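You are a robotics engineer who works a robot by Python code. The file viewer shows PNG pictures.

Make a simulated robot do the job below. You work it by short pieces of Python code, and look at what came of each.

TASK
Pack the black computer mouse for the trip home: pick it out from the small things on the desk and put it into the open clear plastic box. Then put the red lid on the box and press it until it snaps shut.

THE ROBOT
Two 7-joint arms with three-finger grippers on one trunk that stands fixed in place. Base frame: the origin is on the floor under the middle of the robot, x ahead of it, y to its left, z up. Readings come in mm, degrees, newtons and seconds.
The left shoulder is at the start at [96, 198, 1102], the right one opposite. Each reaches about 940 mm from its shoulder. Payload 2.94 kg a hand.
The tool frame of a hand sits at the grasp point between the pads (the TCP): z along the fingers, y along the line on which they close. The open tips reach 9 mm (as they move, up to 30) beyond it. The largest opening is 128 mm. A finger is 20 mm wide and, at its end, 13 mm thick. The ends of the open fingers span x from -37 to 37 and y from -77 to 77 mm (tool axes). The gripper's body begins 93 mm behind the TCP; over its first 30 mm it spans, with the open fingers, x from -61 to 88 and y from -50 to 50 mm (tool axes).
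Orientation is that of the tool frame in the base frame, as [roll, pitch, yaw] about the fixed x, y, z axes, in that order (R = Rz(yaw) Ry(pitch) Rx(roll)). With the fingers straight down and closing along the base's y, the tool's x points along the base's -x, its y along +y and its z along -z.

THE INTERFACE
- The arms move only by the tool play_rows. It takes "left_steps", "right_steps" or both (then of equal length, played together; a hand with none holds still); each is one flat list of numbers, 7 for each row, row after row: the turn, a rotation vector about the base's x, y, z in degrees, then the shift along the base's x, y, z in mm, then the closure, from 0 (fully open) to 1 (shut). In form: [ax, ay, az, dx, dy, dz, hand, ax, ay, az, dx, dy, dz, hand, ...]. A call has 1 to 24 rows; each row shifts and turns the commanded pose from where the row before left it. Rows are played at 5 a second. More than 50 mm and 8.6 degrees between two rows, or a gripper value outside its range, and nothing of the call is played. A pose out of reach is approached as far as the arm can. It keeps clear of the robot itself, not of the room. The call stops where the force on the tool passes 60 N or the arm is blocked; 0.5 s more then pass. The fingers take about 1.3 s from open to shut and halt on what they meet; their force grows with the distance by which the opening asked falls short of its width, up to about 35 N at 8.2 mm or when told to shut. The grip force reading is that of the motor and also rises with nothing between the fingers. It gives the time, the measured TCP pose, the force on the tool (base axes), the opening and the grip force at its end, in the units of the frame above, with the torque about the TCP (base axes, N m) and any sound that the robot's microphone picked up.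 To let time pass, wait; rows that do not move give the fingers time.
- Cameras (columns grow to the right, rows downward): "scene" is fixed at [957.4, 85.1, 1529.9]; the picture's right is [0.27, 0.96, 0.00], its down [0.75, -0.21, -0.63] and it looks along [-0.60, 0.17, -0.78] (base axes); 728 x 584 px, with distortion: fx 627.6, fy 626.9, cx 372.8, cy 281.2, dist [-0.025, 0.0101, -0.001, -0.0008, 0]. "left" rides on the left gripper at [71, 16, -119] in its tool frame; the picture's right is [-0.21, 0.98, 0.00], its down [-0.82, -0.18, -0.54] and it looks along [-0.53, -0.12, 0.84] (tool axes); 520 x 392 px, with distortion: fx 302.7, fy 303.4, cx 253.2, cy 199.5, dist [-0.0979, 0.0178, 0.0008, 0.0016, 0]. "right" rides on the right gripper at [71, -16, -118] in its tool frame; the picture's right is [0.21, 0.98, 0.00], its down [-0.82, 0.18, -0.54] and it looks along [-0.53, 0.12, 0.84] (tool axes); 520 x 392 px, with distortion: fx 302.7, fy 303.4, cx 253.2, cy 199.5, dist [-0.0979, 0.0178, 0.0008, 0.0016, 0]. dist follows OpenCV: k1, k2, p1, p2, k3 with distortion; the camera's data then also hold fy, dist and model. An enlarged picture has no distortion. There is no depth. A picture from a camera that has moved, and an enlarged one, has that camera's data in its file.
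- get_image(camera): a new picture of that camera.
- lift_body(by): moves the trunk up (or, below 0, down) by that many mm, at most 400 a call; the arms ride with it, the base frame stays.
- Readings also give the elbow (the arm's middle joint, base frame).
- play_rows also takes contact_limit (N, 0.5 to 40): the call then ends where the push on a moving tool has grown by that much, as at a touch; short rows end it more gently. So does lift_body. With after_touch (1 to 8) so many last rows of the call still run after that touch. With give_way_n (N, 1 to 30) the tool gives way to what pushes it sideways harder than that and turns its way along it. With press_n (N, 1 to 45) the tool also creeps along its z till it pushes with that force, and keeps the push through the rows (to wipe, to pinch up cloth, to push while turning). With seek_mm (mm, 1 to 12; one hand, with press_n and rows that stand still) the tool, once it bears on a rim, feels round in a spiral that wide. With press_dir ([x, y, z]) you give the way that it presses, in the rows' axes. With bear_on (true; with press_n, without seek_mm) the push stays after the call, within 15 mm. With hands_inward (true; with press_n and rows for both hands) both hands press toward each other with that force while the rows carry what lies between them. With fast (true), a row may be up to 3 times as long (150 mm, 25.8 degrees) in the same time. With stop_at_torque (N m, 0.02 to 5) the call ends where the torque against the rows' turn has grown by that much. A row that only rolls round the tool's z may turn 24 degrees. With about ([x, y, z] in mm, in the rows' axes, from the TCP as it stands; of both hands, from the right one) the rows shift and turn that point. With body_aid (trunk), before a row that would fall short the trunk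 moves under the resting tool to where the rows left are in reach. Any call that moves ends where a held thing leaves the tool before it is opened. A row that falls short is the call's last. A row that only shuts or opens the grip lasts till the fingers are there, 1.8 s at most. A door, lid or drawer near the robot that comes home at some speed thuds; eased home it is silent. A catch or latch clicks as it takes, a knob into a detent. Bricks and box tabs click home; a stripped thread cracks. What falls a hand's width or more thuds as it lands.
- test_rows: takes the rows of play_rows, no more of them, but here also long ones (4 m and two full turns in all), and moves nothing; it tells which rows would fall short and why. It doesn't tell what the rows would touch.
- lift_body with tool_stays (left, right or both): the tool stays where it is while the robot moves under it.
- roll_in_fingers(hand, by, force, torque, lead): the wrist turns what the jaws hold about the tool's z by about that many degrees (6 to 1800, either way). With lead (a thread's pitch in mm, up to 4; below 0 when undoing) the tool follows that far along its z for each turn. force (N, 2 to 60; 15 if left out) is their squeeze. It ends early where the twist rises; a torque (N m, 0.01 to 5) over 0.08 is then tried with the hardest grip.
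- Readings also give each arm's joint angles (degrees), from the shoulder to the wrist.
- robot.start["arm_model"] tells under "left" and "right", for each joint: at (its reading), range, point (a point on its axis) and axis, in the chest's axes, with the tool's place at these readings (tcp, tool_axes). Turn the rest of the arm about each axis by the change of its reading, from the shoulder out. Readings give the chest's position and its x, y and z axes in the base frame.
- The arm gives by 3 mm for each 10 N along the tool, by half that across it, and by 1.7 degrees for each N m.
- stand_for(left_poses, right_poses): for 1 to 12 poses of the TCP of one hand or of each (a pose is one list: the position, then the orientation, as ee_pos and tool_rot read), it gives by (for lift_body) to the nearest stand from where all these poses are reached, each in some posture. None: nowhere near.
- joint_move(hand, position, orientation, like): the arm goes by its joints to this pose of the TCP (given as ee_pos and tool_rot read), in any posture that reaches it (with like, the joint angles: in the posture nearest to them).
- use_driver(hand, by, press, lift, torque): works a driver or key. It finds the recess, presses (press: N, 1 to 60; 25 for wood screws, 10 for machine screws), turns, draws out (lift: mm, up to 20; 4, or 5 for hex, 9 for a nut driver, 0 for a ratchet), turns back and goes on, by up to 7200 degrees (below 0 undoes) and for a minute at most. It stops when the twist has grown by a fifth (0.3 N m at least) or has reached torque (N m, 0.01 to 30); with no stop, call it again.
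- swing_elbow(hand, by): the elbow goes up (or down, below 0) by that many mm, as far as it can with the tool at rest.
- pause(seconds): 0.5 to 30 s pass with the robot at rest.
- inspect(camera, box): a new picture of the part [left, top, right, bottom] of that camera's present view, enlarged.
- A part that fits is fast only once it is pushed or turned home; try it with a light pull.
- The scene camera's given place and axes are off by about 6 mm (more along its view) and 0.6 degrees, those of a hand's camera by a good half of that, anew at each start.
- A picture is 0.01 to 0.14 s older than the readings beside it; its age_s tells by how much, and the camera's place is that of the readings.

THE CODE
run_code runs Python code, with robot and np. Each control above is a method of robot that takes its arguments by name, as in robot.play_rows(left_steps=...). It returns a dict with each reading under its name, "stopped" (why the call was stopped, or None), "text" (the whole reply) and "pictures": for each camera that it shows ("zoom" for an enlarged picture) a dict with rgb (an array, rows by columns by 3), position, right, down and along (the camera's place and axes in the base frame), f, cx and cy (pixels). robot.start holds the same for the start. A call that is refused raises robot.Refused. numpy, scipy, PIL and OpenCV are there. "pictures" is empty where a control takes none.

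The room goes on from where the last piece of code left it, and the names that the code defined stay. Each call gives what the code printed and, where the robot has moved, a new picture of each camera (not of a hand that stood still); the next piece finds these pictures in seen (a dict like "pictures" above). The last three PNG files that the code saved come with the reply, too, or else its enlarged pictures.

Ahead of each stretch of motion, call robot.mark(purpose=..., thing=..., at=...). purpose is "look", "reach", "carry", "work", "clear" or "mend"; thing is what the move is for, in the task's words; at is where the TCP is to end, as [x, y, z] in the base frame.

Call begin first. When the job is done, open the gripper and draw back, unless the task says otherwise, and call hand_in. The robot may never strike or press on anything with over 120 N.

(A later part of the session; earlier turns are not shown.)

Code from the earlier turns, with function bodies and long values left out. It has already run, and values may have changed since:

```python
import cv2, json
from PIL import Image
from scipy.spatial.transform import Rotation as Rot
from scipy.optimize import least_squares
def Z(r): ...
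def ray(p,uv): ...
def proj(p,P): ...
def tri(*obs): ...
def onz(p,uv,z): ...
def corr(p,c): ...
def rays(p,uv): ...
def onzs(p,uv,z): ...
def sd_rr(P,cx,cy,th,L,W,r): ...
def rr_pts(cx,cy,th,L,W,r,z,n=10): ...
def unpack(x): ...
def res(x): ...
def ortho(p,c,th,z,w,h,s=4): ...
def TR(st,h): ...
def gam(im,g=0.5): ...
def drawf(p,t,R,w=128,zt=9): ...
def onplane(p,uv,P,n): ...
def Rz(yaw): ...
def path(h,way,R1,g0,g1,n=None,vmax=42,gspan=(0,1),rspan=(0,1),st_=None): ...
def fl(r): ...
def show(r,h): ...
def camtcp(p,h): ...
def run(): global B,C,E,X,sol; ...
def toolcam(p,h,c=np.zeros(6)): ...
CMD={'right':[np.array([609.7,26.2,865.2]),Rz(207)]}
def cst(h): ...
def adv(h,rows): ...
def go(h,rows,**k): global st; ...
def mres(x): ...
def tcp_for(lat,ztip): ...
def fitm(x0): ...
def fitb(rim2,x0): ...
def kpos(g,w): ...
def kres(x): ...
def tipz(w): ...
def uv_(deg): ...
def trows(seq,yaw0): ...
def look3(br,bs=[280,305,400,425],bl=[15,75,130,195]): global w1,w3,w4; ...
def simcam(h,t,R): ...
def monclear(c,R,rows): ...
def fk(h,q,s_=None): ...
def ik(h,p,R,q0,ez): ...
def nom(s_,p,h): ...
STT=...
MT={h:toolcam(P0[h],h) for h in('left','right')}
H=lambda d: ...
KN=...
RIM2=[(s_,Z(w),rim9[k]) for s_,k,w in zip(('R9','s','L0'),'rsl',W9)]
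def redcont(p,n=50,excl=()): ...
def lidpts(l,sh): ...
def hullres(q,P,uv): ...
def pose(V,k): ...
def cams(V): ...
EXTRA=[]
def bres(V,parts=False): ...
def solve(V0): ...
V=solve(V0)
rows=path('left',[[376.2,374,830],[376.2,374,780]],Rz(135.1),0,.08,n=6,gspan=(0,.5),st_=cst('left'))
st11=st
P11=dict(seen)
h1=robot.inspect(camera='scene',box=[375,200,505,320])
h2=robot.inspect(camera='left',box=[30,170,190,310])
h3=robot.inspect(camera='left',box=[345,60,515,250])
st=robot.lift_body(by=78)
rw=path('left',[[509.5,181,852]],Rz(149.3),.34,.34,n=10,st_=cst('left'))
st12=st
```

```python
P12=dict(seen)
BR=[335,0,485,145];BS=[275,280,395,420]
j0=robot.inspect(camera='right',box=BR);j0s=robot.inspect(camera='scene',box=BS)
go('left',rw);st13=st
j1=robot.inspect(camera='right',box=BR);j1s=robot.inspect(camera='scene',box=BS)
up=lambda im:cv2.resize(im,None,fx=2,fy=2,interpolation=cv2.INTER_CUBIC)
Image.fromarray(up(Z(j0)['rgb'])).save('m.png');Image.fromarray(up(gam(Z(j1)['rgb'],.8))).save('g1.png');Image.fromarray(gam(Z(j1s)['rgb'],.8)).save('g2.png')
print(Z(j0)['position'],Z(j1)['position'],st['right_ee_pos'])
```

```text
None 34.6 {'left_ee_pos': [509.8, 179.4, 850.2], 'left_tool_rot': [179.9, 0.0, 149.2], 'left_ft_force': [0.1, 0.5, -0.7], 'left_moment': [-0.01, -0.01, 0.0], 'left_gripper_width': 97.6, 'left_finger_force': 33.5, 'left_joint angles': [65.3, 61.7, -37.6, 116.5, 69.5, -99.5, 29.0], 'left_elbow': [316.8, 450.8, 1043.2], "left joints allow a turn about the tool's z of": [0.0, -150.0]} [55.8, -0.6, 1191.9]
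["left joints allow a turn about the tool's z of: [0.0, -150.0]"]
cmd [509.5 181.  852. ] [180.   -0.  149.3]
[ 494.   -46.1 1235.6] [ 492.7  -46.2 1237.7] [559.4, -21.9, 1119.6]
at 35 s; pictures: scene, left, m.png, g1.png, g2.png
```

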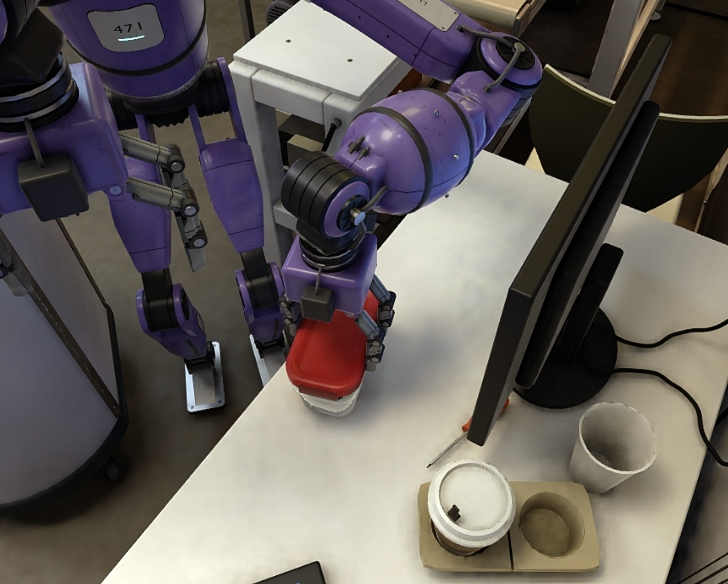

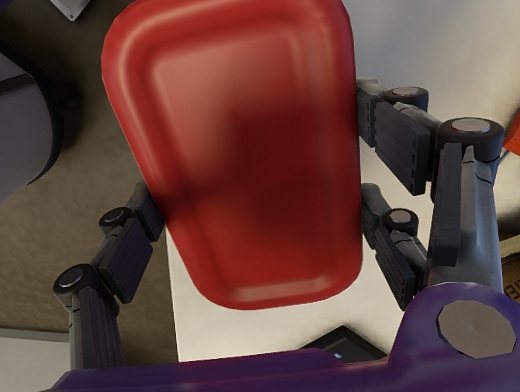

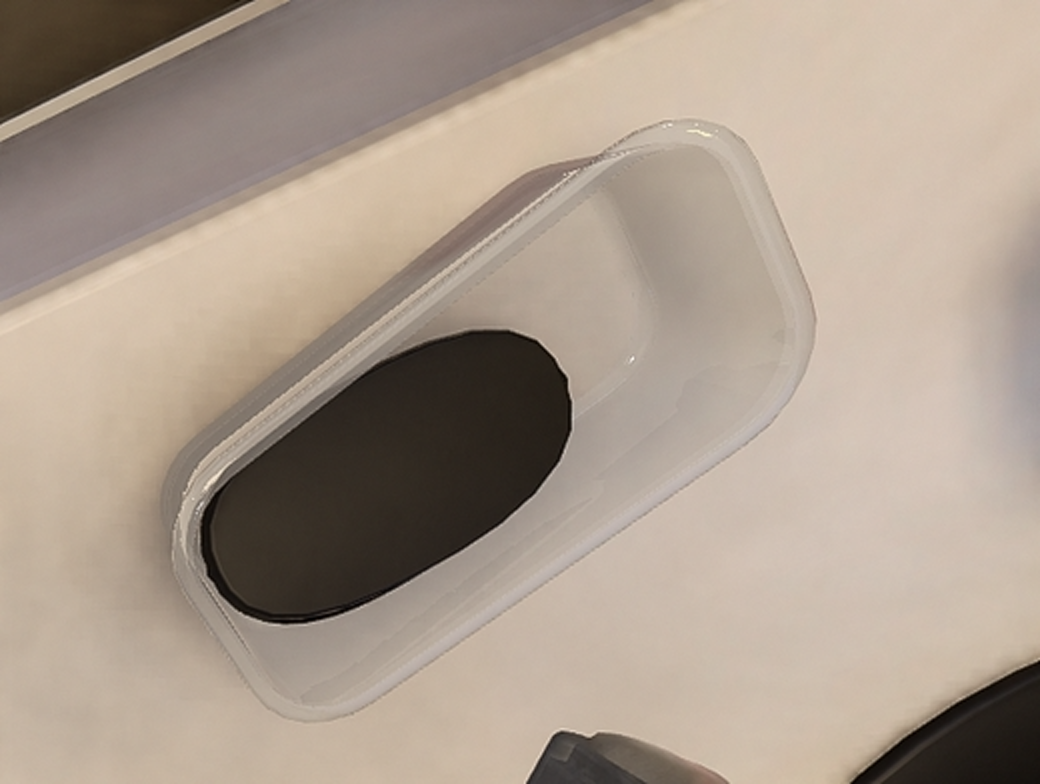

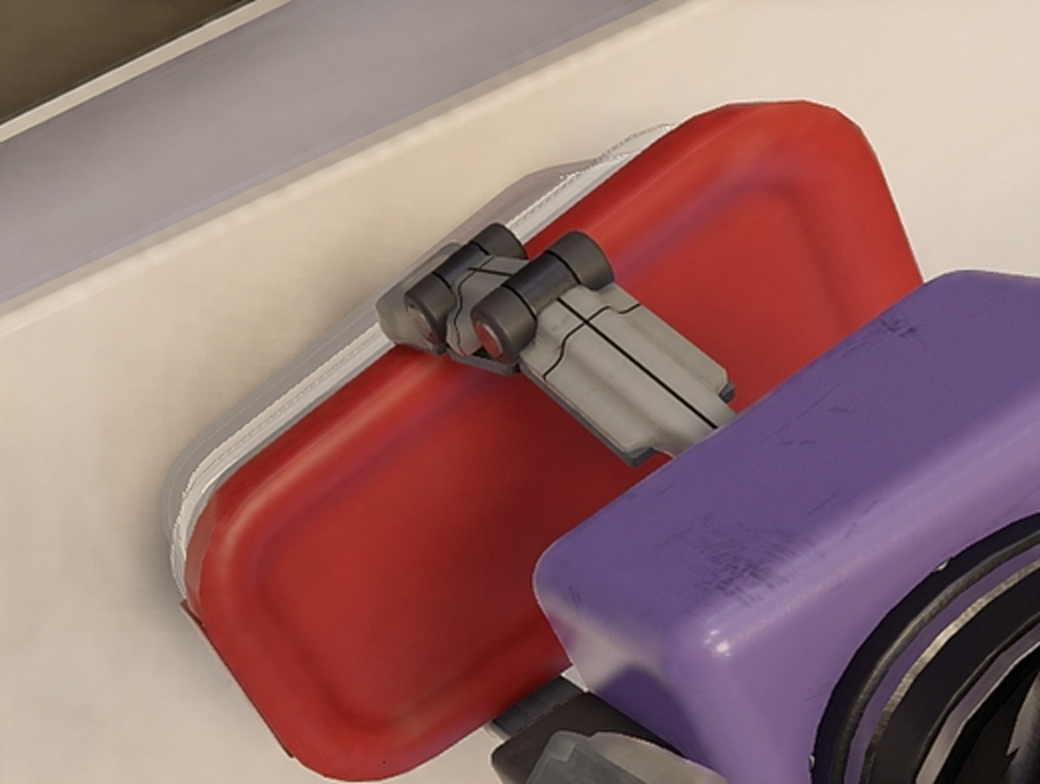

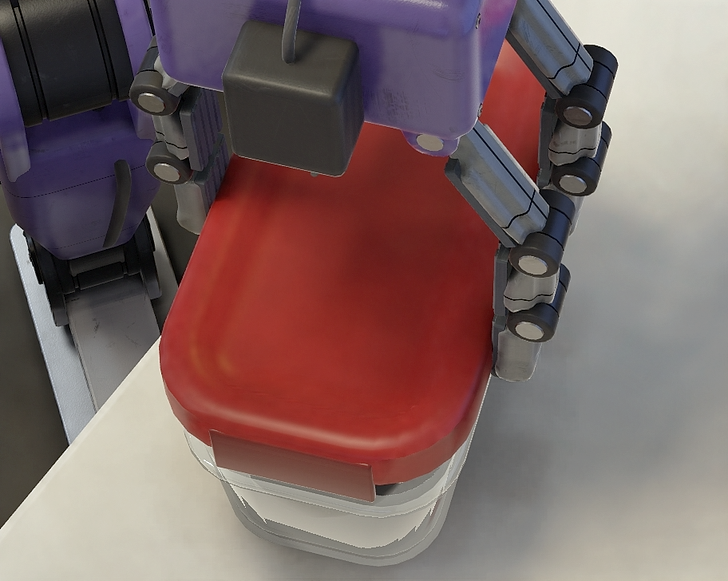

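```python
P13=dict(seen)
a_=nom(st12,P12['right'],'right');b_=nom(st13,Z(j1),'right');STT['R12']=((a_[0]+b_[0])/2,a_[1],'right')
STT['L11']=nom(st11,P11['left'],'left');STT['L13']=nom(st13,P13['left'],'left')
for k in('R12','L11','L13'): V[k]=np.zeros(6)
hf=lambda l:np.array(l)/2-.25
RIM2.append(('R12',Z(j0),hf([(640,132),(680,119),(715,123),(745,143),(765,182),(795,260),(816,320),(808,368),(775,420),(700,478),(560,577),(430,668),(360,712),(325,722),(285,718),(252,694),(205,622),(176,570),(173,535)])))
KN+=[('s',Z(h1),'L11',97.6,-1,{0:(171,214),1:(173,137),4:(486,416),5:(503,343),3:(571,224)}),
('s',Z(j1s),'L13',97.6,-1,{0:(166,172),1:(151,103),4:(529,331),5:(532,266),2:(572,184),3:(577,117)}),
('L11',Z(h2),'L11',97.6,1,{0:(281,124),1:(158,292)}),('L11',Z(h3),'L11',97.6,1,{2:(253,76),3:(388,141),4:(236,321)})]
def subpix(p,uvs):
    # move hand-picked points onto the red edge
    im=cv2.GaussianBlur(p['rgb'],(3,3),0).astype(float);r=(im[...,0]-im[...,1])/(im[...,0]+im[...,1]+10)
    r[im[...,2]>im[...,0]]=0
    m=(cv2.resize(r,None,fx=4,fy=4,interpolation=cv2.INTER_LINEAR)>0.24).astype(np.uint8)
    cs=np.vstack([c_[:,0] for c_ in cv2.findContours(m,cv2.RETR_EXTERNAL,cv2.CHAIN_APPROX_NONE)[0] if len(c_)>200])
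    cs=(cs+.5)/4-.5
    return np.array([cs[np.linalg.norm(cs-q,axis=1).argmin()] for q in np.array(uvs,float)])
eR=hf([(540,237),(600,188),(660,138),(720,106),(770,101),(810,102),(850,118),(875,160),(910,250),(370,368),(300,423),(235,474),(200,515),(186,560),(305,768),(350,780),(400,776),(450,747),(480,724)])
eS=[(220,186),(195,248),(170,312),(160,350),(163,390),(175,418),(195,438),(400,483),(430,473),(460,450),(478,412),(488,380)]
eL=[(125,8),(105,35),(102,70),(112,110),(135,162),(170,238),(190,277),(210,301),(240,309),(290,307),(330,299),(355,281),(362,258),(357,60),(353,28),(345,6)]
LH=[('R12',Z(j1),'L13',subpix(Z(j1),eR)),('s',Z(j1s),'L13',subpix(Z(j1s),eS)),('L13',P13['left'],'L13',subpix(P13['left'],eL)),
('s',Z(h1),'L11',subpix(Z(h1),[(250,195),(180,298),(145,348),(132,385),(135,430),(150,458),(340,535),(380,526),(412,502),(432,470),(515,145)]))]
V['inh']=np.array([0,0,-3.,0,0,0]);V['tab']=np.array([84.,24.6,-7.6,-28.7])
def lidw(V,k,P):
    t,R=pose(V,k);Rl_=Rot.from_rotvec(V['inh'][3:],degrees=True).as_matrix()@np.diag([1,-1,-1])
    return t+(V['inh'][:3]+P@Rl_.T)@R.T
def tabs(V): a,b,z1,z2=V['tab'];return np.array([[-a,b,z1],[-a,-b,z1],[-a,b,z2],[-a,-b,z2]])
def x1(V,cam):
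    P=lidpts([0,0,0,0],V['sh']);o=[hullres(cam(ck,p),lidw(V,k,P),uv)/.8 for ck,p,k,uv in LH]
    T=tabs(V)
    for ck,p,k,uv in [('s',Z(j1s),'L13',[(210,431),(370,465),(216,466),(375,502)]),('s',Z(h1),'L11',[(167,449),(311,509),(164,492),(309,551)])]:
        q=cam(ck,p);K=lidw(V,k,T);o.append(((proj(q,K)-uv)*np.linalg.norm(K[0]-q['position'])/q['f']/.5).ravel())
    l=V['lid'];K=Rot.from_euler('z',l[2],degrees=True).apply(T)+[l[0],l[1],l[3]]
    o.append(((K-[V['pt%d'%i] for i in(1,2,3,4)])/.5).ravel());o.append([(V['sh'][1]-98)/1])
    return np.concatenate(o)
EXTRA[:]=[x1]
V=solve(V)
Lw=lidw(V,'L13',np.array([[0,0,0],[100,0,0],[0,100,0.]]));print(Lw[0],np.degrees(np.arctan2(*(Lw[1]-Lw[0])[[1,0]])),Lw[1:,2]-Lw[0,2],'box',V['B2'],V['B'][6])
```

```text
right [ 561.2  -22.8 1118.7] [ 562.95  -23.13 1117.54] [ 561.27  -23.68 1119.02]
right [ 559.4  -21.9 1119.6] [ 562.11  -23.43 1119.85] [ 560.38  -23.7  1119.68]
left [376.6 373.9 779.4] [376.34 374.51 779.08] [376.39 373.83 778.85]
left [509.8 179.4 850.2] [508.5  179.11 849.68] [507.44 179.09 850.51]
s [ 6.72 -1.02  7.22 -0.34  0.65  0.15] +- [1.3 2.  2.2 0.1 0.1 0.1]
right [ 0.3   2.73  9.73 -0.1   0.25 -0.09] +- [0.3 1.5 2.3 0.1 0.1 0.1]
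left [-0.68  0.8  -1.31  0.21 -0.19 -0.22] +- [0.4 1.4 2.2 0.1 0.1 0.1]
G [12.72 57.48 32.29 -8.78 36.1  11.11] +- [0.1 2.8 1.6 2.7 0.2 0.3]
B [501.37 174.46 144.61 163.49  91.07  26.54 811.87] +- [0.5 0.4 0.3 0.6 0.5 0.9 2.7]
B2 [509.02 181.16 149.22] +- [0.5 0.4 0.3]
lid [375.53 374.62 135.09 782.05] +- [0.6 0.5 0.2 3. ]
sh [168.14  96.57  28.81  18.41   2.83] +- [0.8 0.4 0.7 1.3 1. ]
R0 [-0.2  -0.56 -0.14 -0.01  0.04 -0.01] +- [0.6 0.5 0.5 0.1 0.1 0.1]
R1 [ 1.01  0.21 -0.12  0.02  0.01  0.01] +- [0.5 0.4 0.6 0.1 0.1 0.1]
R2 [ 0.13  0.09 -0.28 -0.01  0.01 -0.  ] +- [0.5 0.5 0.6 0.1 0.1 0.1]
R4 [-0.55  0.21  0.08  0.   -0.01  0.01] +- [0.6 0.4 0.6 0.1 0.1 0.1]
R5 [-1.14  0.15  0.11  0.06  0.05  0.02] +- [0.4 0.4 0.4 0.1 0.1 0.1]
R8 [-0.47 -0.32  0.   -0.01  0.02 -0.03] +- [0.4 0.4 0.7 0.1 0.1 0.1]
R9 [-0.13 -0.53  0.11 -0.   -0.05  0.04] +- [0.7 0.8 0.6 0.1 0.1 0.1]
L0 [ 0.34 -0.38 -0.09  0.02  0.11 -0.04] +- [0.6 0.6 0.5 0.1 0.1 0.1]
L10 [-0.14  0.21 -0.06 -0.05  0.02  0.02] +- [0.5 0.5 0.5 0.1 0.1 0.1]
pslot [606.4   29.3  787.14] +- [0.5 0.5 2.8]
pwheel [585.33  17.94 780.59] +- [0.6 0.5 2.8]
ptip [683.18 249.16 764.87] +- [0.6 0.5 2.8]
ptip2 [680.16 255.7  765.75] +- [0.6 0.6 2.8]
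pt1 [417.37 297.93 775.11] +- [0.6 0.6 2.8]
pt2 [452.47 332.62 774.98] +- [0.6 0.6 2.8]
pt3 [417.43 298.06 753.58] +- [0.6 0.6 2.8]
pt4 [452.68 333.21 753.52] +- [0.6 0.6 2.8]
pnose [565.42   7.06 755.88] +- [0.7 0.7 4.7]
R12 [ 0.48 -0.06  0.15  0.02 -0.05 -0.03] +- [0.7 0.7 0.6 0.1 0.1 0.1]
L11 [ 0.49  0.08 -0.29 -0.   -0.02  0.02] +- [0.6 0.5 0.6 0.1 0.1 0.1]
L13 [ 0.15  0.61  0.62 -0.01 -0.01 -0.01] +- [0.5 0.4 0.6 0.1 0.1 0.1]
inh [ 1.5  -0.37 -3.24 -0.97  0.2  -0.16] +- [0.4 0.3 2.9 0.5 0.3 0.2]
tab [ 83.91  24.83  -6.91 -28.64] +- [0.4 0.2 1.3 1.3]
{'prior': 0.93, 'st': 0.37, 'kn': 0.7, 'pt': 0.56, 'rim1': 0.57, 'rim2': 0.55, 'lid': 0.24, 'x0': 0.43}
[507.81 180.31 853.81] 149.34774806673025 [ 0.37 -2.  ] box [509.02 181.16 149.22] 811.8707045949164
at 35 s; pictures: none, as the robot has not moved
```

```python
rows=[[0,0,-.1,1.1,.8,-5,.34]]+[[0,0,0,0,0,-4,.34]]*8
go('left',rows,contact_limit=4);st14=st
def lookb():
    global j1,j1s
    j1=robot.inspect(camera='right',box=BR);j1s=robot.inspect(camera='scene',box=BS)
    Image.fromarray(up(gam(Z(j1)['rgb'],.8))).save('g1.png');Image.fromarray(gam(Z(j1s)['rgb'],.8)).save('g2.png')
lookb()
```

```text
stopped in row 7 (left hand): the force on the tool changed by as much as was asked; the commanded pose now lies on the row's line, as far along as the tool got 36.4 {'left_ee_pos': [510.1, 181.0, 830.1], 'left_tool_rot': [180.0, -0.1, 149.2], 'left_ft_force': [0.0, -0.2, 1.4], 'left_moment': [-0.01, 0.09, 0.01], 'left_gripper_width': 97.6, 'left_finger_force': 33.7, 'left_joint angles': [63.9, 60.9, -38.6, 115.0, 67.4, -97.7, 27.8], 'left_elbow': [312.7, 450.0, 1034.9], "left joints allow a turn about the tool's z of": [20.0, -150.0]} [55.8, -0.7, 1191.8]
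["left joints allow a turn about the tool's z of: [20.0, -150.0]", "stopped in row 7 (left hand): the force on the tool changed by as much as was asked; the commanded pose now lies on the row's line, as far along as the tool got"]
cmd [510.6 181.8 815. ] [180.   -0.  149.2]
at 36 s; pictures: scene, left, g1.png, g2.png
```

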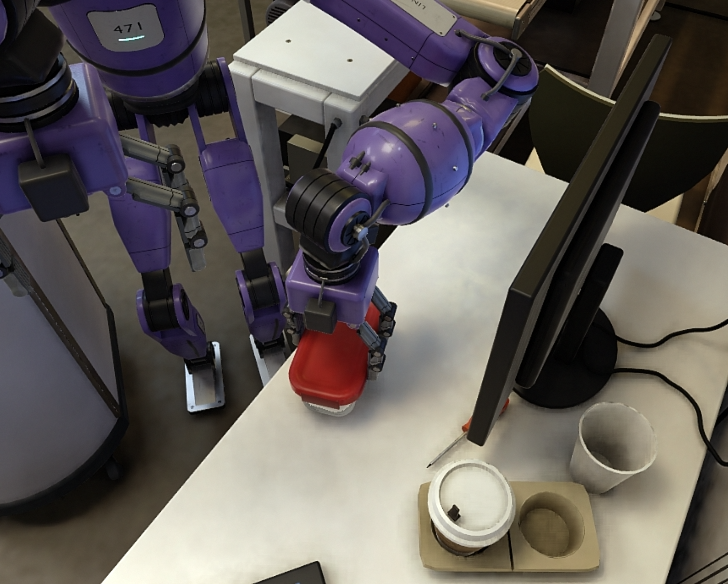

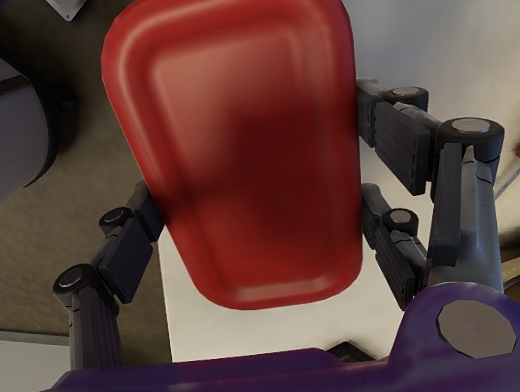

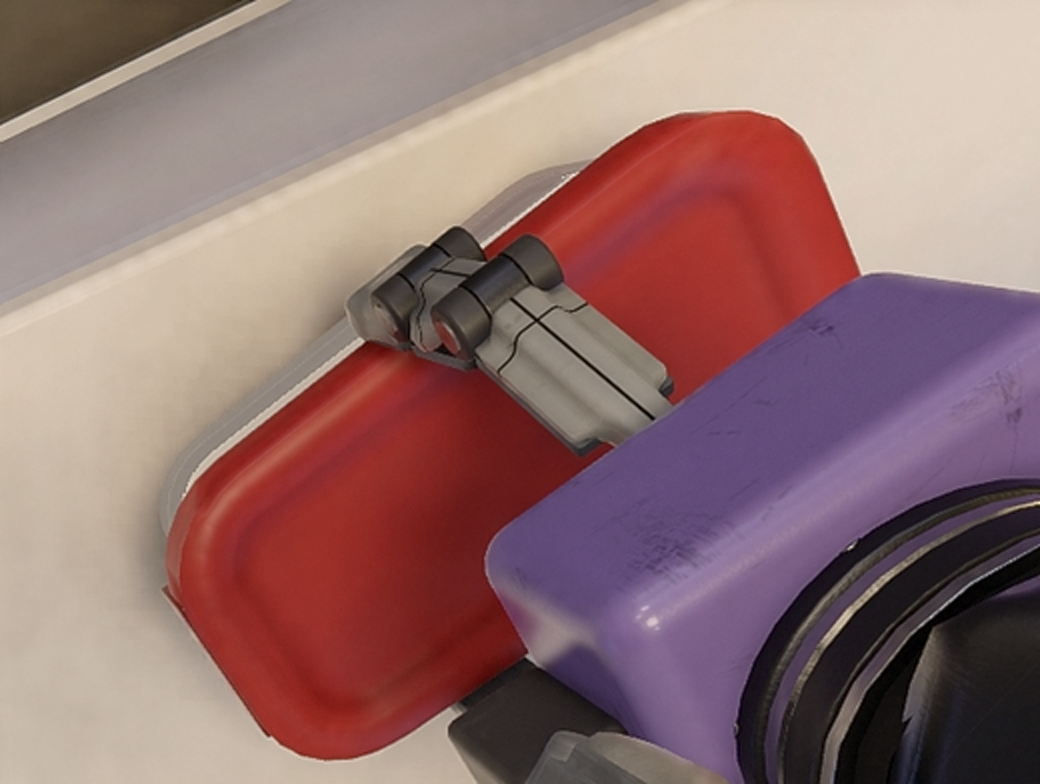

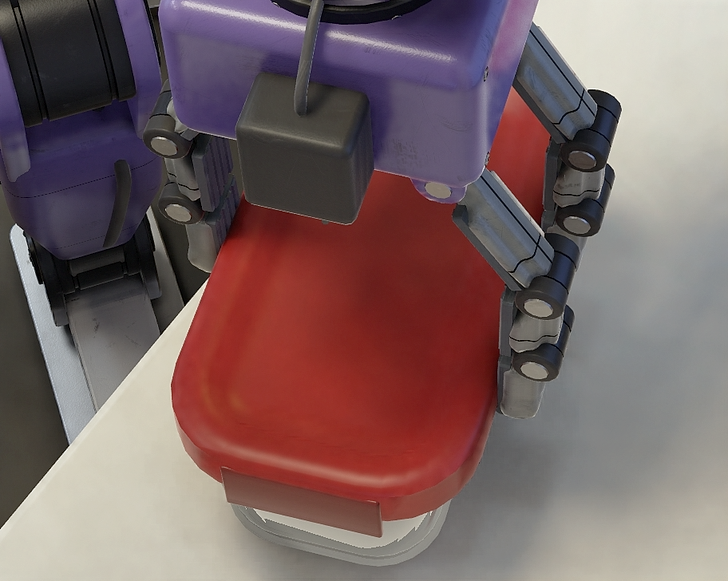

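```python
CMD['left'][0]=np.array([510.6,181.8,831.3])
robot.mark(purpose='work',thing='red lid',at=[510,181,818])
go('left',[[0,0,0,0,0,0,.34]]*6,press_n=30);st15=st;lookb()
```

```text
None 38.0 {'left_ee_pos': [511.5, 182.1, 820.8], 'left_tool_rot': [-179.7, -0.1, 149.1], 'left_ft_force': [-2.2, 2.7, 18.6], 'left_mean force': [-2.18, 1.29, 19.13], 'left_moment': [-0.21, 0.39, -0.04], 'left_gripper_width': 98.0, 'left_finger_force': 35.0, 'left_joint angles': [63.3, 60.5, -38.9, 113.9, 66.9, -96.6, 26.8], 'left_elbow': [310.1, 451.0, 1029.0], "left joints allow a turn about the tool's z of": [30.0, -150.0]} [56.0, 0.5, 1191.6]
["left joints allow a turn about the tool's z of: [30.0, -150.0]"]
cmd [510.6 181.8 831.3] [180.   -0.  149.2]
at 38 s; pictures: scene, left, g1.png, g2.png
```

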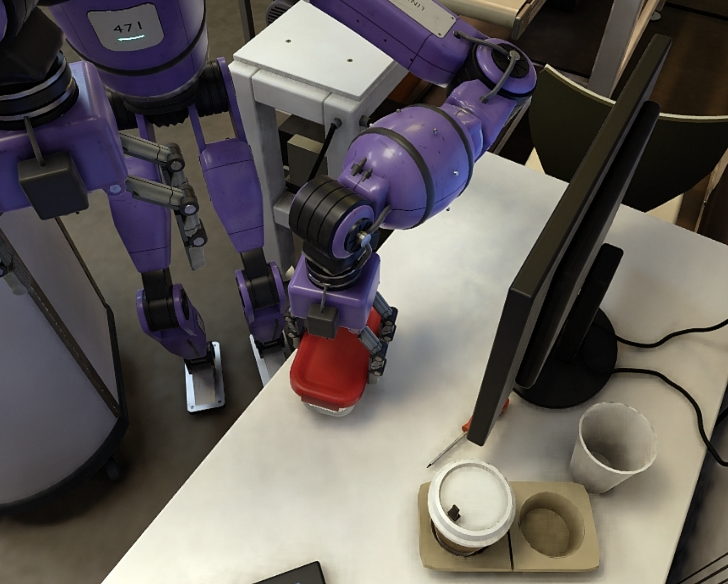

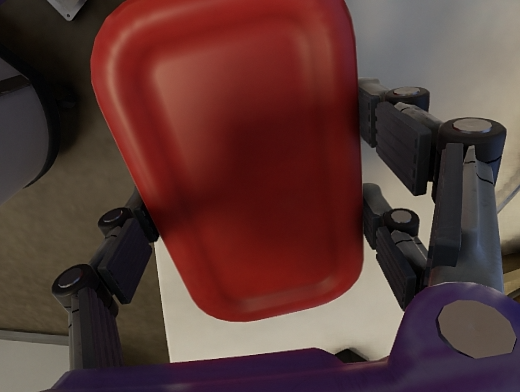

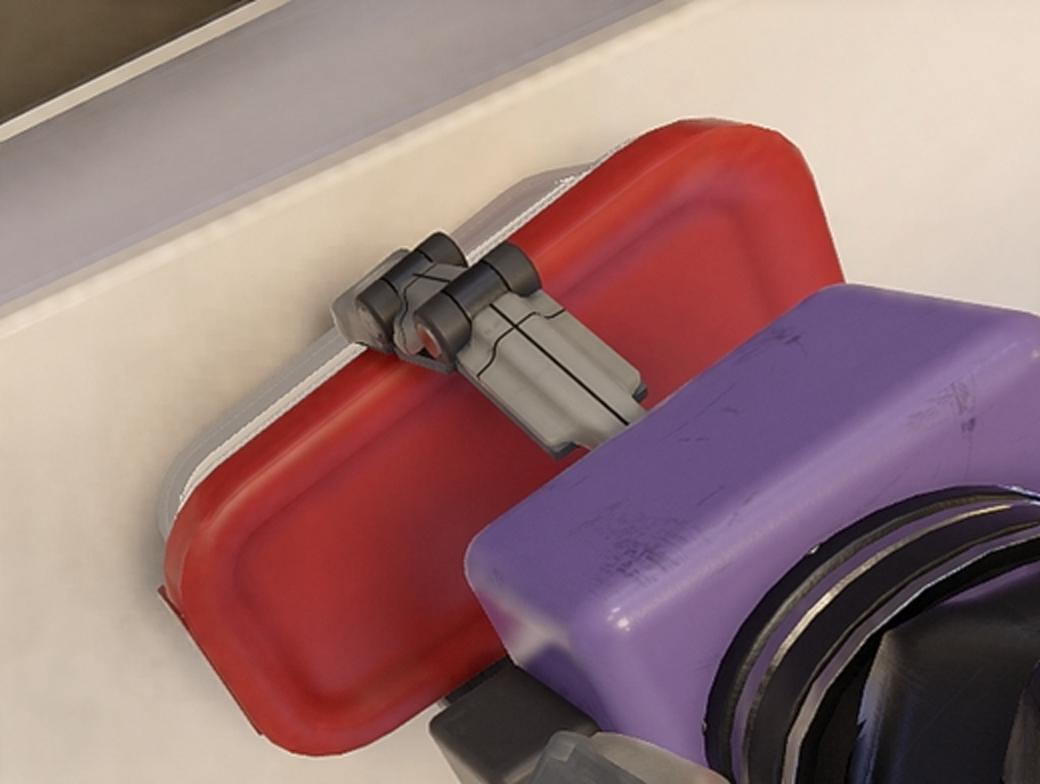

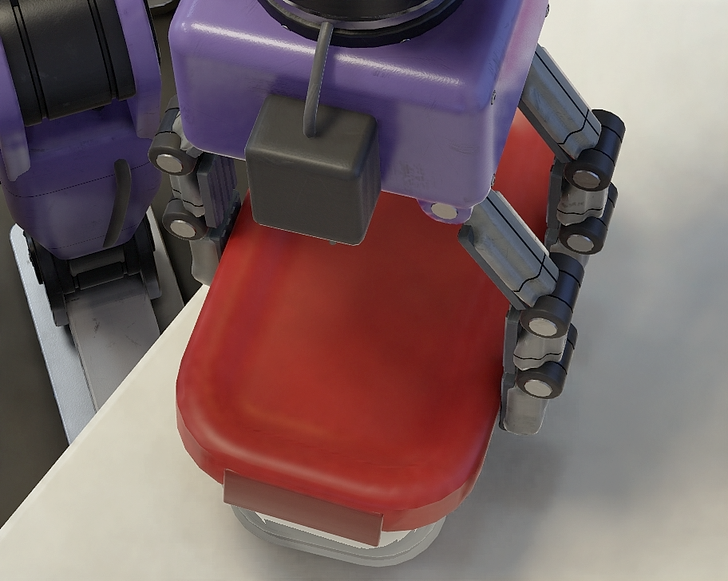

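```python
P15=dict(seen)
cam=cams(V)
def lidP(x,P): return x[:3]+Rot.from_euler('xyz',x[3:6],degrees=True).apply(P)
def lcam(t,R,p):
    m=corr(MT['left'],V['left']);return {**p,'position':t+R@m['position'],**{a_:R@m[a_] for a_ in('right','down','along')}}
def fitlid(s_,pl,eR,eS,eL,tb,kn_,w):
    t,R,_=nom(s_,pl,'left');R=R.as_matrix();P=lidpts([0,0,0,0],V['sh'])
    qr=cam('R12',Z(j1));qs=cam('s',Z(j1s));a1,a2,a3=subpix(Z(j1),eR),subpix(Z(j1s),eS),subpix(pl,eL)
    K=kpos(V['G'],w);K[:,0]-=2*V['G'][5]
    def f(x):
        Q=lidP(x,P)
        return np.r_[hullres(qr,Q,a1),hullres(qs,Q,a2),hullres(lcam(t+x[6:9],R,pl),Q,a3),(proj(qs,lidP(x,tabs(V)))-tb).ravel()*.5,
            (proj(qs,(t+x[6:9]+K@R.T)[list(kn_)])-list(kn_.values())).ravel()*.4,x[6:9]/1.]
    s=least_squares(f,[509,181,828,0,0,149,0,0,0],loss='soft_l1');x=s.x
    ub,vb=uv_(V['B2'][2]);d=lidP(x,np.array([0,0,-V['sh'][3]]))-[*V['B2'][:2],0]
    print(x,'rms',np.sqrt((s.fun**2).mean()),'skirt centre u,v,z',d@ub,d@vb,d[2],'tcp',t+x[6:9]);return x
x15=fitlid(st15,P15['left'],hf([(540,210),(600,165),(680,121),(720,120),(770,127),(800,150),(830,240),(330,378),(270,424),(200,477),(170,530),(165,570),(280,745),(320,755),(370,745),(410,718)]),
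 [(235,225),(205,300),(185,352),(176,395),(179,435),(195,463),(410,529),(440,518),(465,497),(485,452),(495,420)],
 [(118,8),(97,35),(91,65),(100,105),(125,165),(165,250),(190,295),(215,319),(250,318),(290,310),(330,298),(355,281),(363,258),(357,60),(353,28),(346,6)],
 [(225,469),(383,515),(223,501),(379,547)],{0:(182,230),1:(168,164),4:(537,387),5:(541,326),2:(580,243),3:(586,180)},98)
Image.fromarray(np.hstack([Z(j0s)['rgb'][380:,150:500],Z(j1s)['rgb'][380:,150:500]]).repeat(2,0).repeat(2,1)).save('m.png')
```

```text
left [511.5 182.1 820.8] [510.9  182.49 820.01] [511.59 181.69 821.2 ]
[511.37 183.32 830.25   6.22  -0.13 149.21   0.93  -0.47   1.14] rms 0.5240288765105386 skirt centre u,v,z -0.8633651202398289 -1.0683520548754948 811.9517199379062 tcp [512.13 181.82 821.54]
at 38 s; pictures: m.png
```

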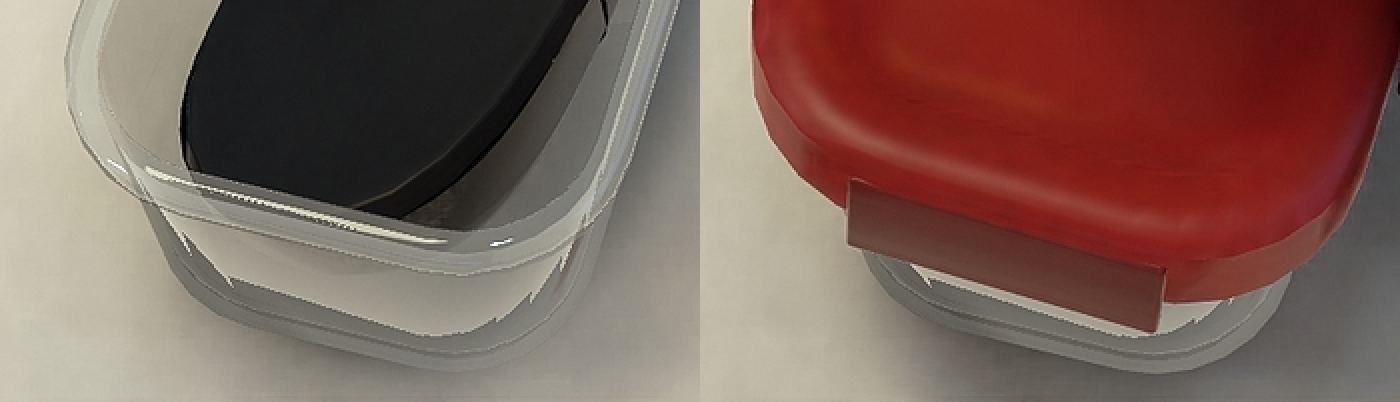

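```python
ub,vb=uv_(149.2)
robot.mark(purpose='mend',thing='red lid',at=[509,180,822])
d=1.5*vb+.7*ub
go('left',[[0,0,0,0,0,4,.34],[0,0,0,0,0,2.5,.34],[0,0,0,d[0],d[1],.5,.34]]);st16=st;lookb()
```

```text
None 39.1 {'left_ee_pos': [509.0, 180.5, 820.8], 'left_tool_rot': [179.9, 0.6, 149.2], 'left_ft_force': [1.0, 0.5, 2.4], 'left_moment': [-0.17, -0.2, 0.08], 'left_gripper_width': 98.0, 'left_finger_force': 34.9, 'left_joint angles': [62.9, 60.7, -38.9, 114.9, 66.1, -96.3, 27.6], 'left_elbow': [308.6, 453.9, 1028.4], "left joints allow a turn about the tool's z of": [30.0, -150.0]} [57.8, 0.1, 1191.9]
["left joints allow a turn about the tool's z of: [30.0, -150.0]"]
cmd [509.23 180.87 838.3 ] [180.   -0.  149.2]
at 39 s; pictures: scene, g1.png, g2.png
```

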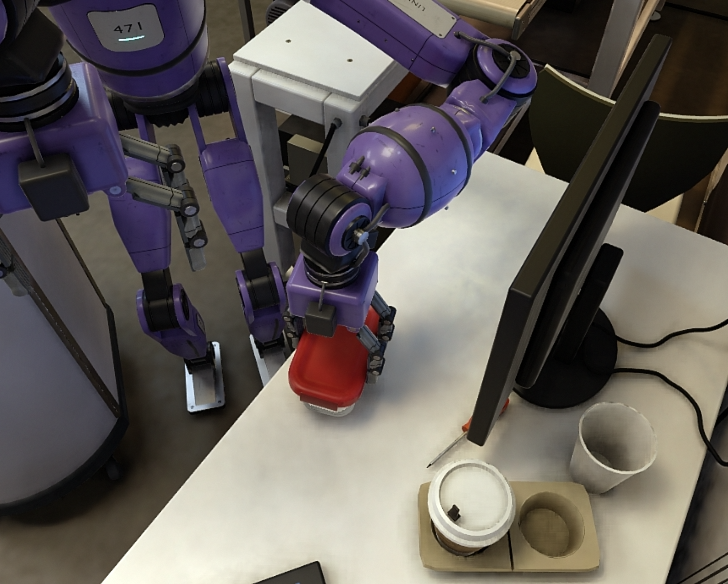

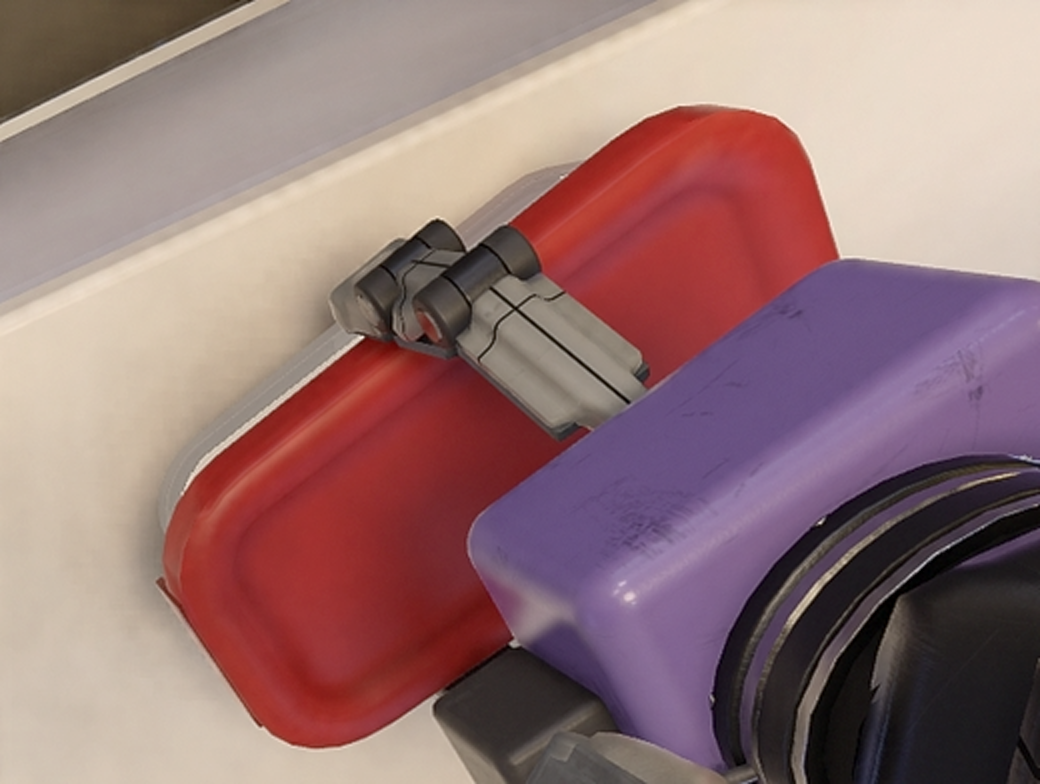

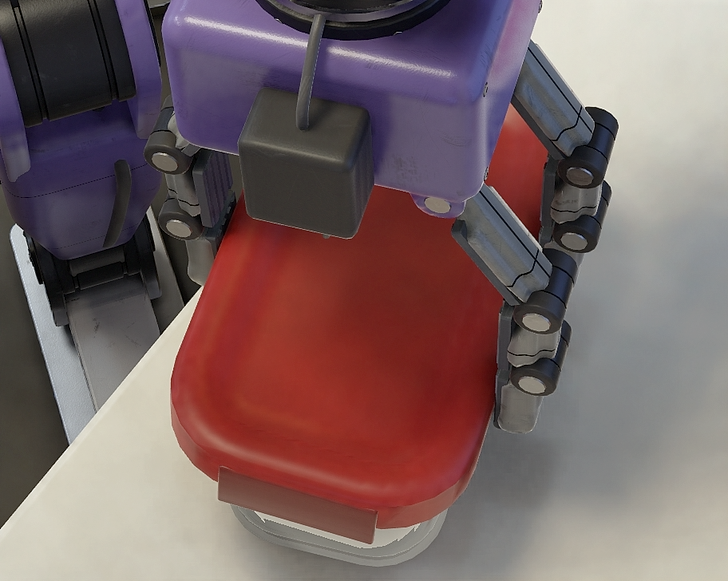

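```python
CMD['left'][0]=np.array([509.23,180.87,821.3])
pl=robot.get_image(camera='left')['pictures']['left']
x16=fitlid(st16,pl,hf([(540,195),(600,145),(660,114),(700,105),(760,113),(795,137),(825,220),(330,368),(270,414),(200,469),(170,520),(164,565),(280,737),(320,747),(370,737),(410,712)]),
 [(230,225),(200,300),(180,352),(171,395),(174,435),(191,461),(405,526),(435,515),(460,494),(480,450),(490,420)],
 [(118,8),(97,35),(91,65),(100,105),(125,165),(165,250),(190,295),(215,319),(250,318),(290,310),(330,298),(355,281),(363,258),(357,60),(353,28),(346,6)],
 [(220,467),(378,512),(218,498),(374,544)],{0:(179,228),1:(163,162),4:(532,385),5:(536,322),2:(574,240),3:(579,176)},98)
k1=robot.inspect(camera='scene',box=[280,355,375,425]);k2=robot.inspect(camera='right',box=[335,50,420,130]);k3=robot.inspect(camera='right',box=[390,5,480,70])
```

```text
left [509.  180.5 820.8] [508.62 180.27 819.68] [511.13 180.59 820.84]
[509.28 181.93 828.96   6.07   0.28 149.41   1.4    0.16  -0.16] rms 0.3913703778507004 skirt centre u,v,z 0.07911906387074094 1.1480253330086831 810.6523615961332 tcp [510.21 180.54 820.07]
at 39 s; pictures: 149_zoom.png, 150_zoom.png, 151_zoom.png
```

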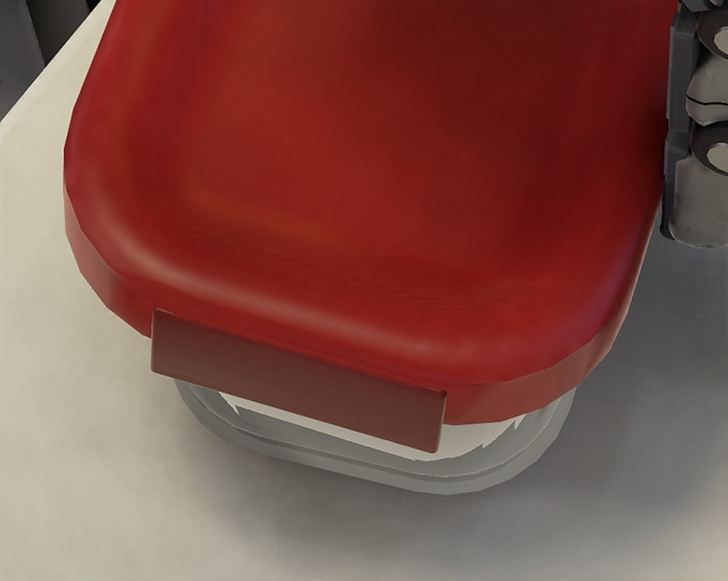

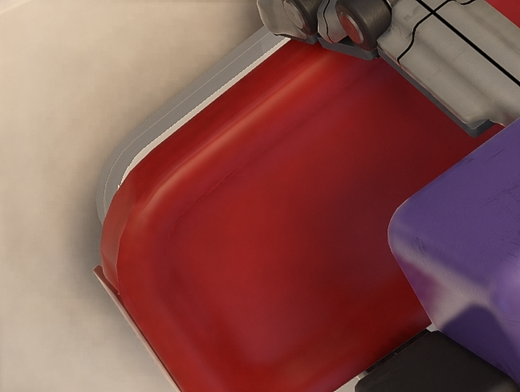

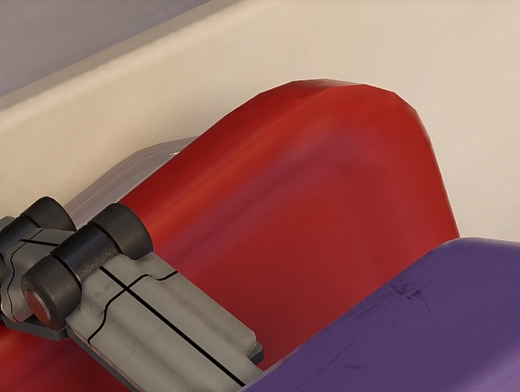

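```python
d=.5*vb-.4*ub
rows=[[0,0,-.5,d[0],d[1],.7,.34]]
piv=-47*vb+np.array([0,0,-14.]);r_=-piv
for i in range(5):
    Ri=Rot.from_rotvec(-1.28*ub,degrees=True);r2_=Ri.apply(r_);rows.append([*(-1.28*ub),*(r2_-r_),.34]);r_=r2_
rows=np.array(rows);print(rows)
tt=robot.test_rows(left_steps=fl(rows)+[0,0,0,0,0,-15,.34])['text'];print(tt)
if 'every row' in tt:
    robot.mark(purpose='mend',thing='red lid',at=[508,179,816])
    go('left',rows,contact_limit=6);st17=st;lookb()
```

```text
[[ 0.    0.   -0.5   0.09 -0.63  0.7   0.34]
 [ 1.1  -0.66 -0.   -0.15 -0.26 -1.05  0.34]
 [ 1.1  -0.66 -0.   -0.14 -0.24 -1.06  0.34]
 [ 1.1  -0.66 -0.   -0.13 -0.22 -1.07  0.34]
 [ 1.1  -0.66 -0.   -0.12 -0.2  -1.07  0.34]
 [ 1.1  -0.66 -0.   -0.11 -0.18 -1.08  0.34]]
every row is in reach
stopped in row 5 (left hand): the force on the tool changed by as much as was asked; the commanded pose now lies on the row's line, as far along as the tool got 40.6 {'left_ee_pos': [510.1, 180.4, 821.0], 'left_tool_rot': [177.7, 0.6, 148.6], 'left_ft_force': [0.3, -0.3, 0.5], 'left_moment': [-0.03, -0.03, -0.02], 'left_gripper_width': 98.0, 'left_finger_force': 34.8, 'left_joint angles': [63.4, 60.5, -39.9, 116.0, 64.2, -97.2, 28.4], 'left_elbow': [308.5, 449.3, 1029.5], "left joints allow a turn about the tool's z of": [20.0, -150.0]} [57.6, -0.1, 1191.9]
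["left joints allow a turn about the tool's z of: [20.0, -150.0]", "stopped in row 5 (left hand): the force on the tool changed by as much as was asked; the commanded pose now lies on the row's line, as far along as the tool got"]
cmd [508.67 179.15 816.67] [173.6   -0.06 148.7 ]
at 41 s; pictures: scene, g1.png, g2.png
```

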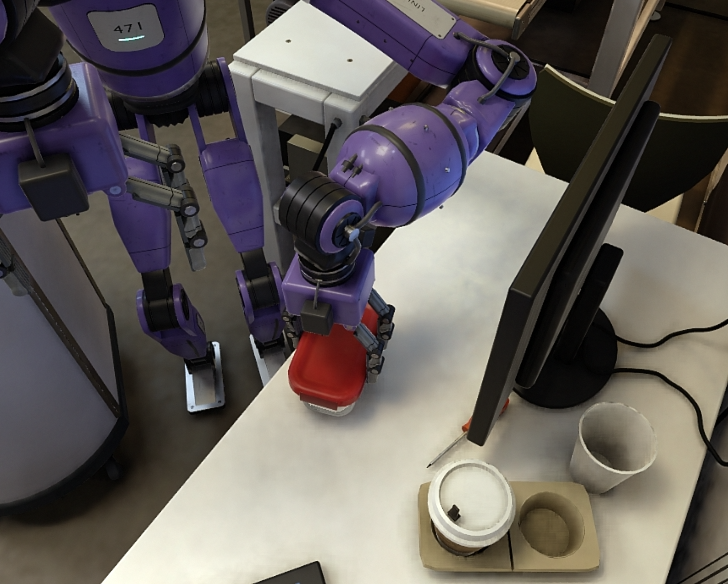

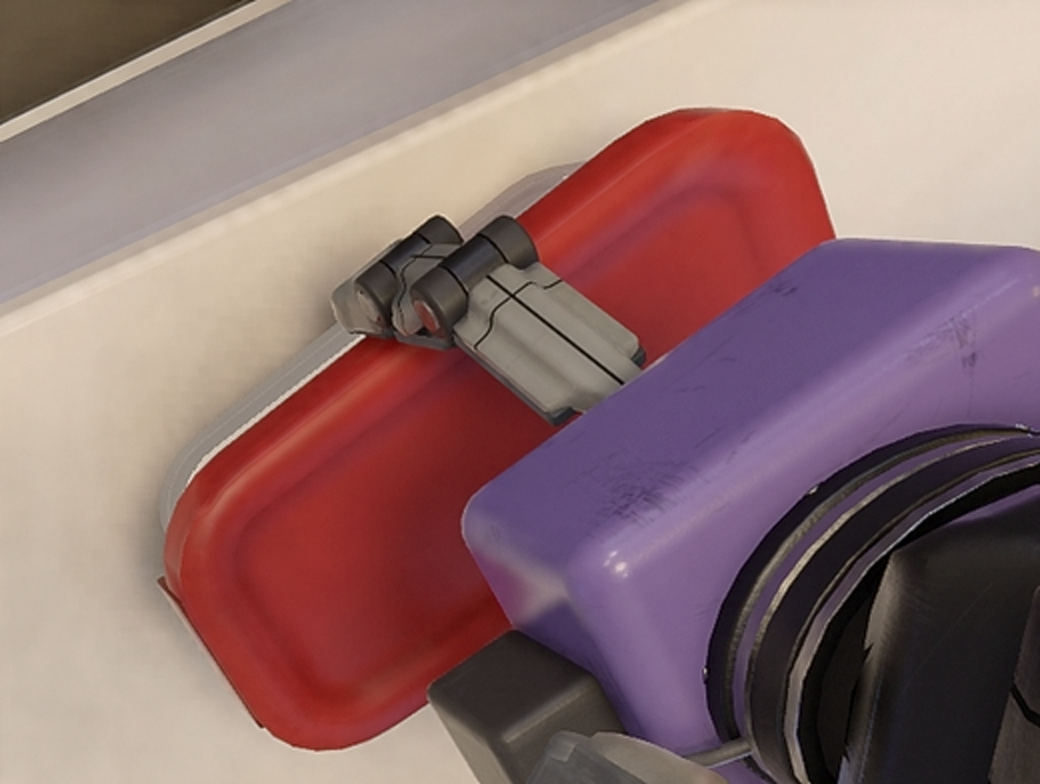

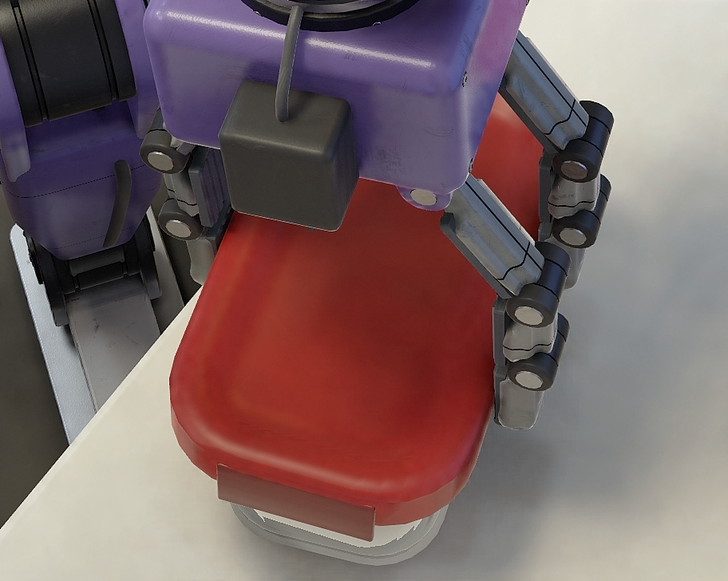

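```python
pl=robot.get_image(camera='left')['pictures']['left']
x17=fitlid(st17,pl,hf([(540,200),(600,149),(660,117),(700,108),(760,115),(795,139),(825,220),(330,368),(270,414),(200,469),(170,520),(164,565),(280,739),(320,750),(370,740),(410,715)]),
 [(228,225),(199,300),(179,352),(170,395),(173,435),(190,459),(405,522),(435,511),(460,490),(480,446),(489,420)],
 [(118,8),(97,35),(91,65),(100,105),(125,165),(165,250),(190,295),(215,319),(250,318),(290,310),(330,298),(355,281),(363,258),(357,60),(353,28),(346,6)],
 [(219,464),(376,508),(218,496),(373,541)],{0:(179,228),1:(159,161),4:(530,381),5:(529,316),2:(573,236),3:(574,171)},98)
for x in (x15,x16,x17):
    print(lidP(x,np.array([[75,40,-18.4],[-75,40,-18.4],[75,-40,-18.4],[-75,-40,-18.4]]))[:,2])
k1b=robot.inspect(camera='scene',box=[280,355,375,425])
g_=lambda r:cv2.cvtColor(Z(r)['rgb'],cv2.COLOR_RGB2GRAY)
Image.fromarray(np.dstack([g_(k1),g_(k1b),g_(k1b)])).save('m.png')
Image.fromarray(np.dstack([g_(j0s),g_(j1s),g_(j1s)])).save('g1.png')
Image.fromarray(pl['rgb']).save('g2.png')
```

```text
left [510.1 180.4 821. ] [508.3  179.87 819.85] [510.18 180.1  821.38]
[508.98 182.03 829.74   4.07   0.6  148.8    1.05   0.66   0.5 ] rms 0.4183164998707867 skirt centre u,v,z 0.3044263461862808 0.5846857852891223 811.3746788838364 tcp [510.25 180.79 820.93]
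[816.47 816.13 807.8  807.46]
[814.52 815.27 806.06 806.8 ]
[813.44 815.02 807.76 809.34]
at 41 s; pictures: m.png, g1.png, g2.png
```

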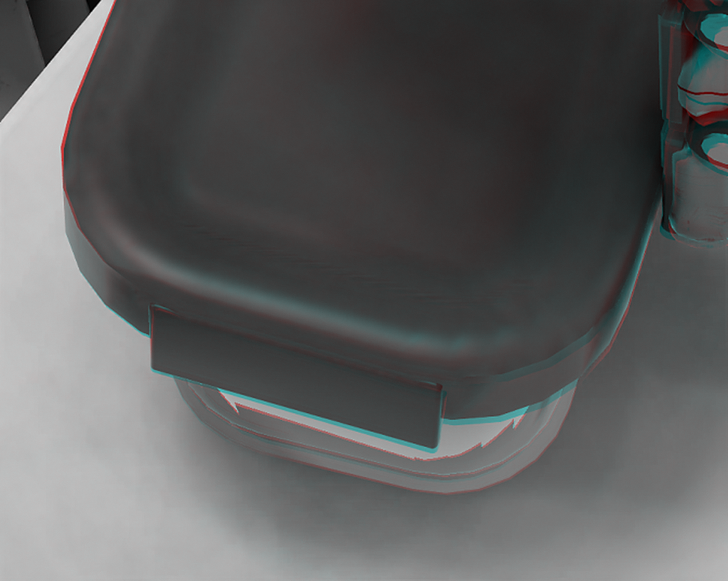

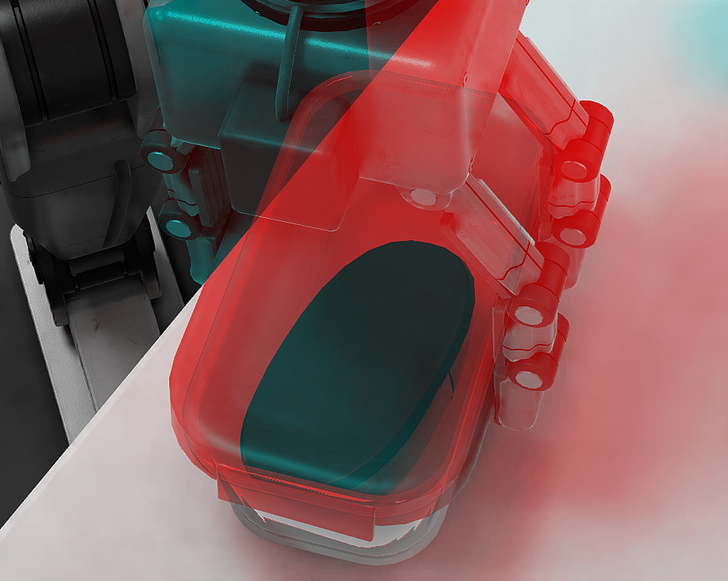

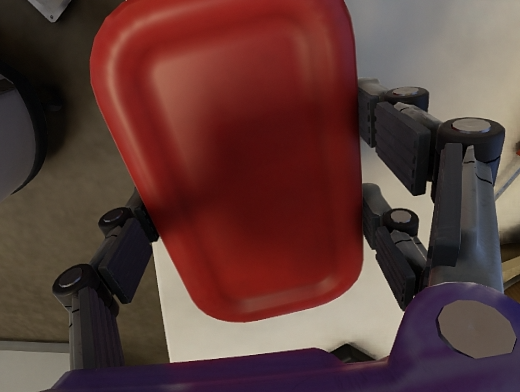

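```python
CMD['left']=[np.array([509.1,179.8,821.]),Rot.from_euler('xyz',[177.7,0,148.7],degrees=True)]
d=.9*vb-1.3*ub
rows=[[0,0,0,d[0],d[1],.3,.34],[0,0,0,0,0,0,.34]]
piv=-47*vb+np.array([0,0,-12.]);r_=-piv
for i in range(4):
    rv=-1.02*ub-.12*vb;Ri=Rot.from_rotvec(rv,degrees=True);r2_=Ri.apply(r_);rows.append([*rv,*(r2_-r_+[0,0,-.2]),.34]);r_=r2_
rows+=[[0,0,0,0,0,-1.5,.34]]*9
rows=np.array(rows)
robot.mark(purpose='mend',thing='red lid',at=[509,178,812])
go('left',rows,contact_limit=6);st18=st;lookb()
```

```text
stopped in row 10 (left hand): the force on the tool changed by as much as was asked; the commanded pose now lies on the row's line, as far along as the tool got 43.1 {'left_ee_pos': [509.3, 178.8, 815.2], 'left_tool_rot': [173.7, 0.0, 148.6], 'left_ft_force': [0.3, 0.0, 1.0], 'left_moment': [0.04, 0.03, 0.02], 'left_gripper_width': 98.0, 'left_finger_force': 34.8, 'left_joint angles': [64.8, 59.0, -42.7, 116.5, 60.0, -99.6, 30.6], 'left_elbow': [316.6, 440.2, 1030.4], "left joints allow a turn about the tool's z of": [0.0, -150.0]} [57.5, 0.1, 1191.9]
["left joints allow a turn about the tool's z of: [0.0, -150.0]", "stopped in row 10 (left hand): the force on the tool changed by as much as was asked; the commanded pose now lies on the row's line, as far along as the tool got"]
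cmd [509.45 177.69 803.63] [173.62  -0.52 148.72]
at 43 s; pictures: scene, left, g1.png, g2.png
```

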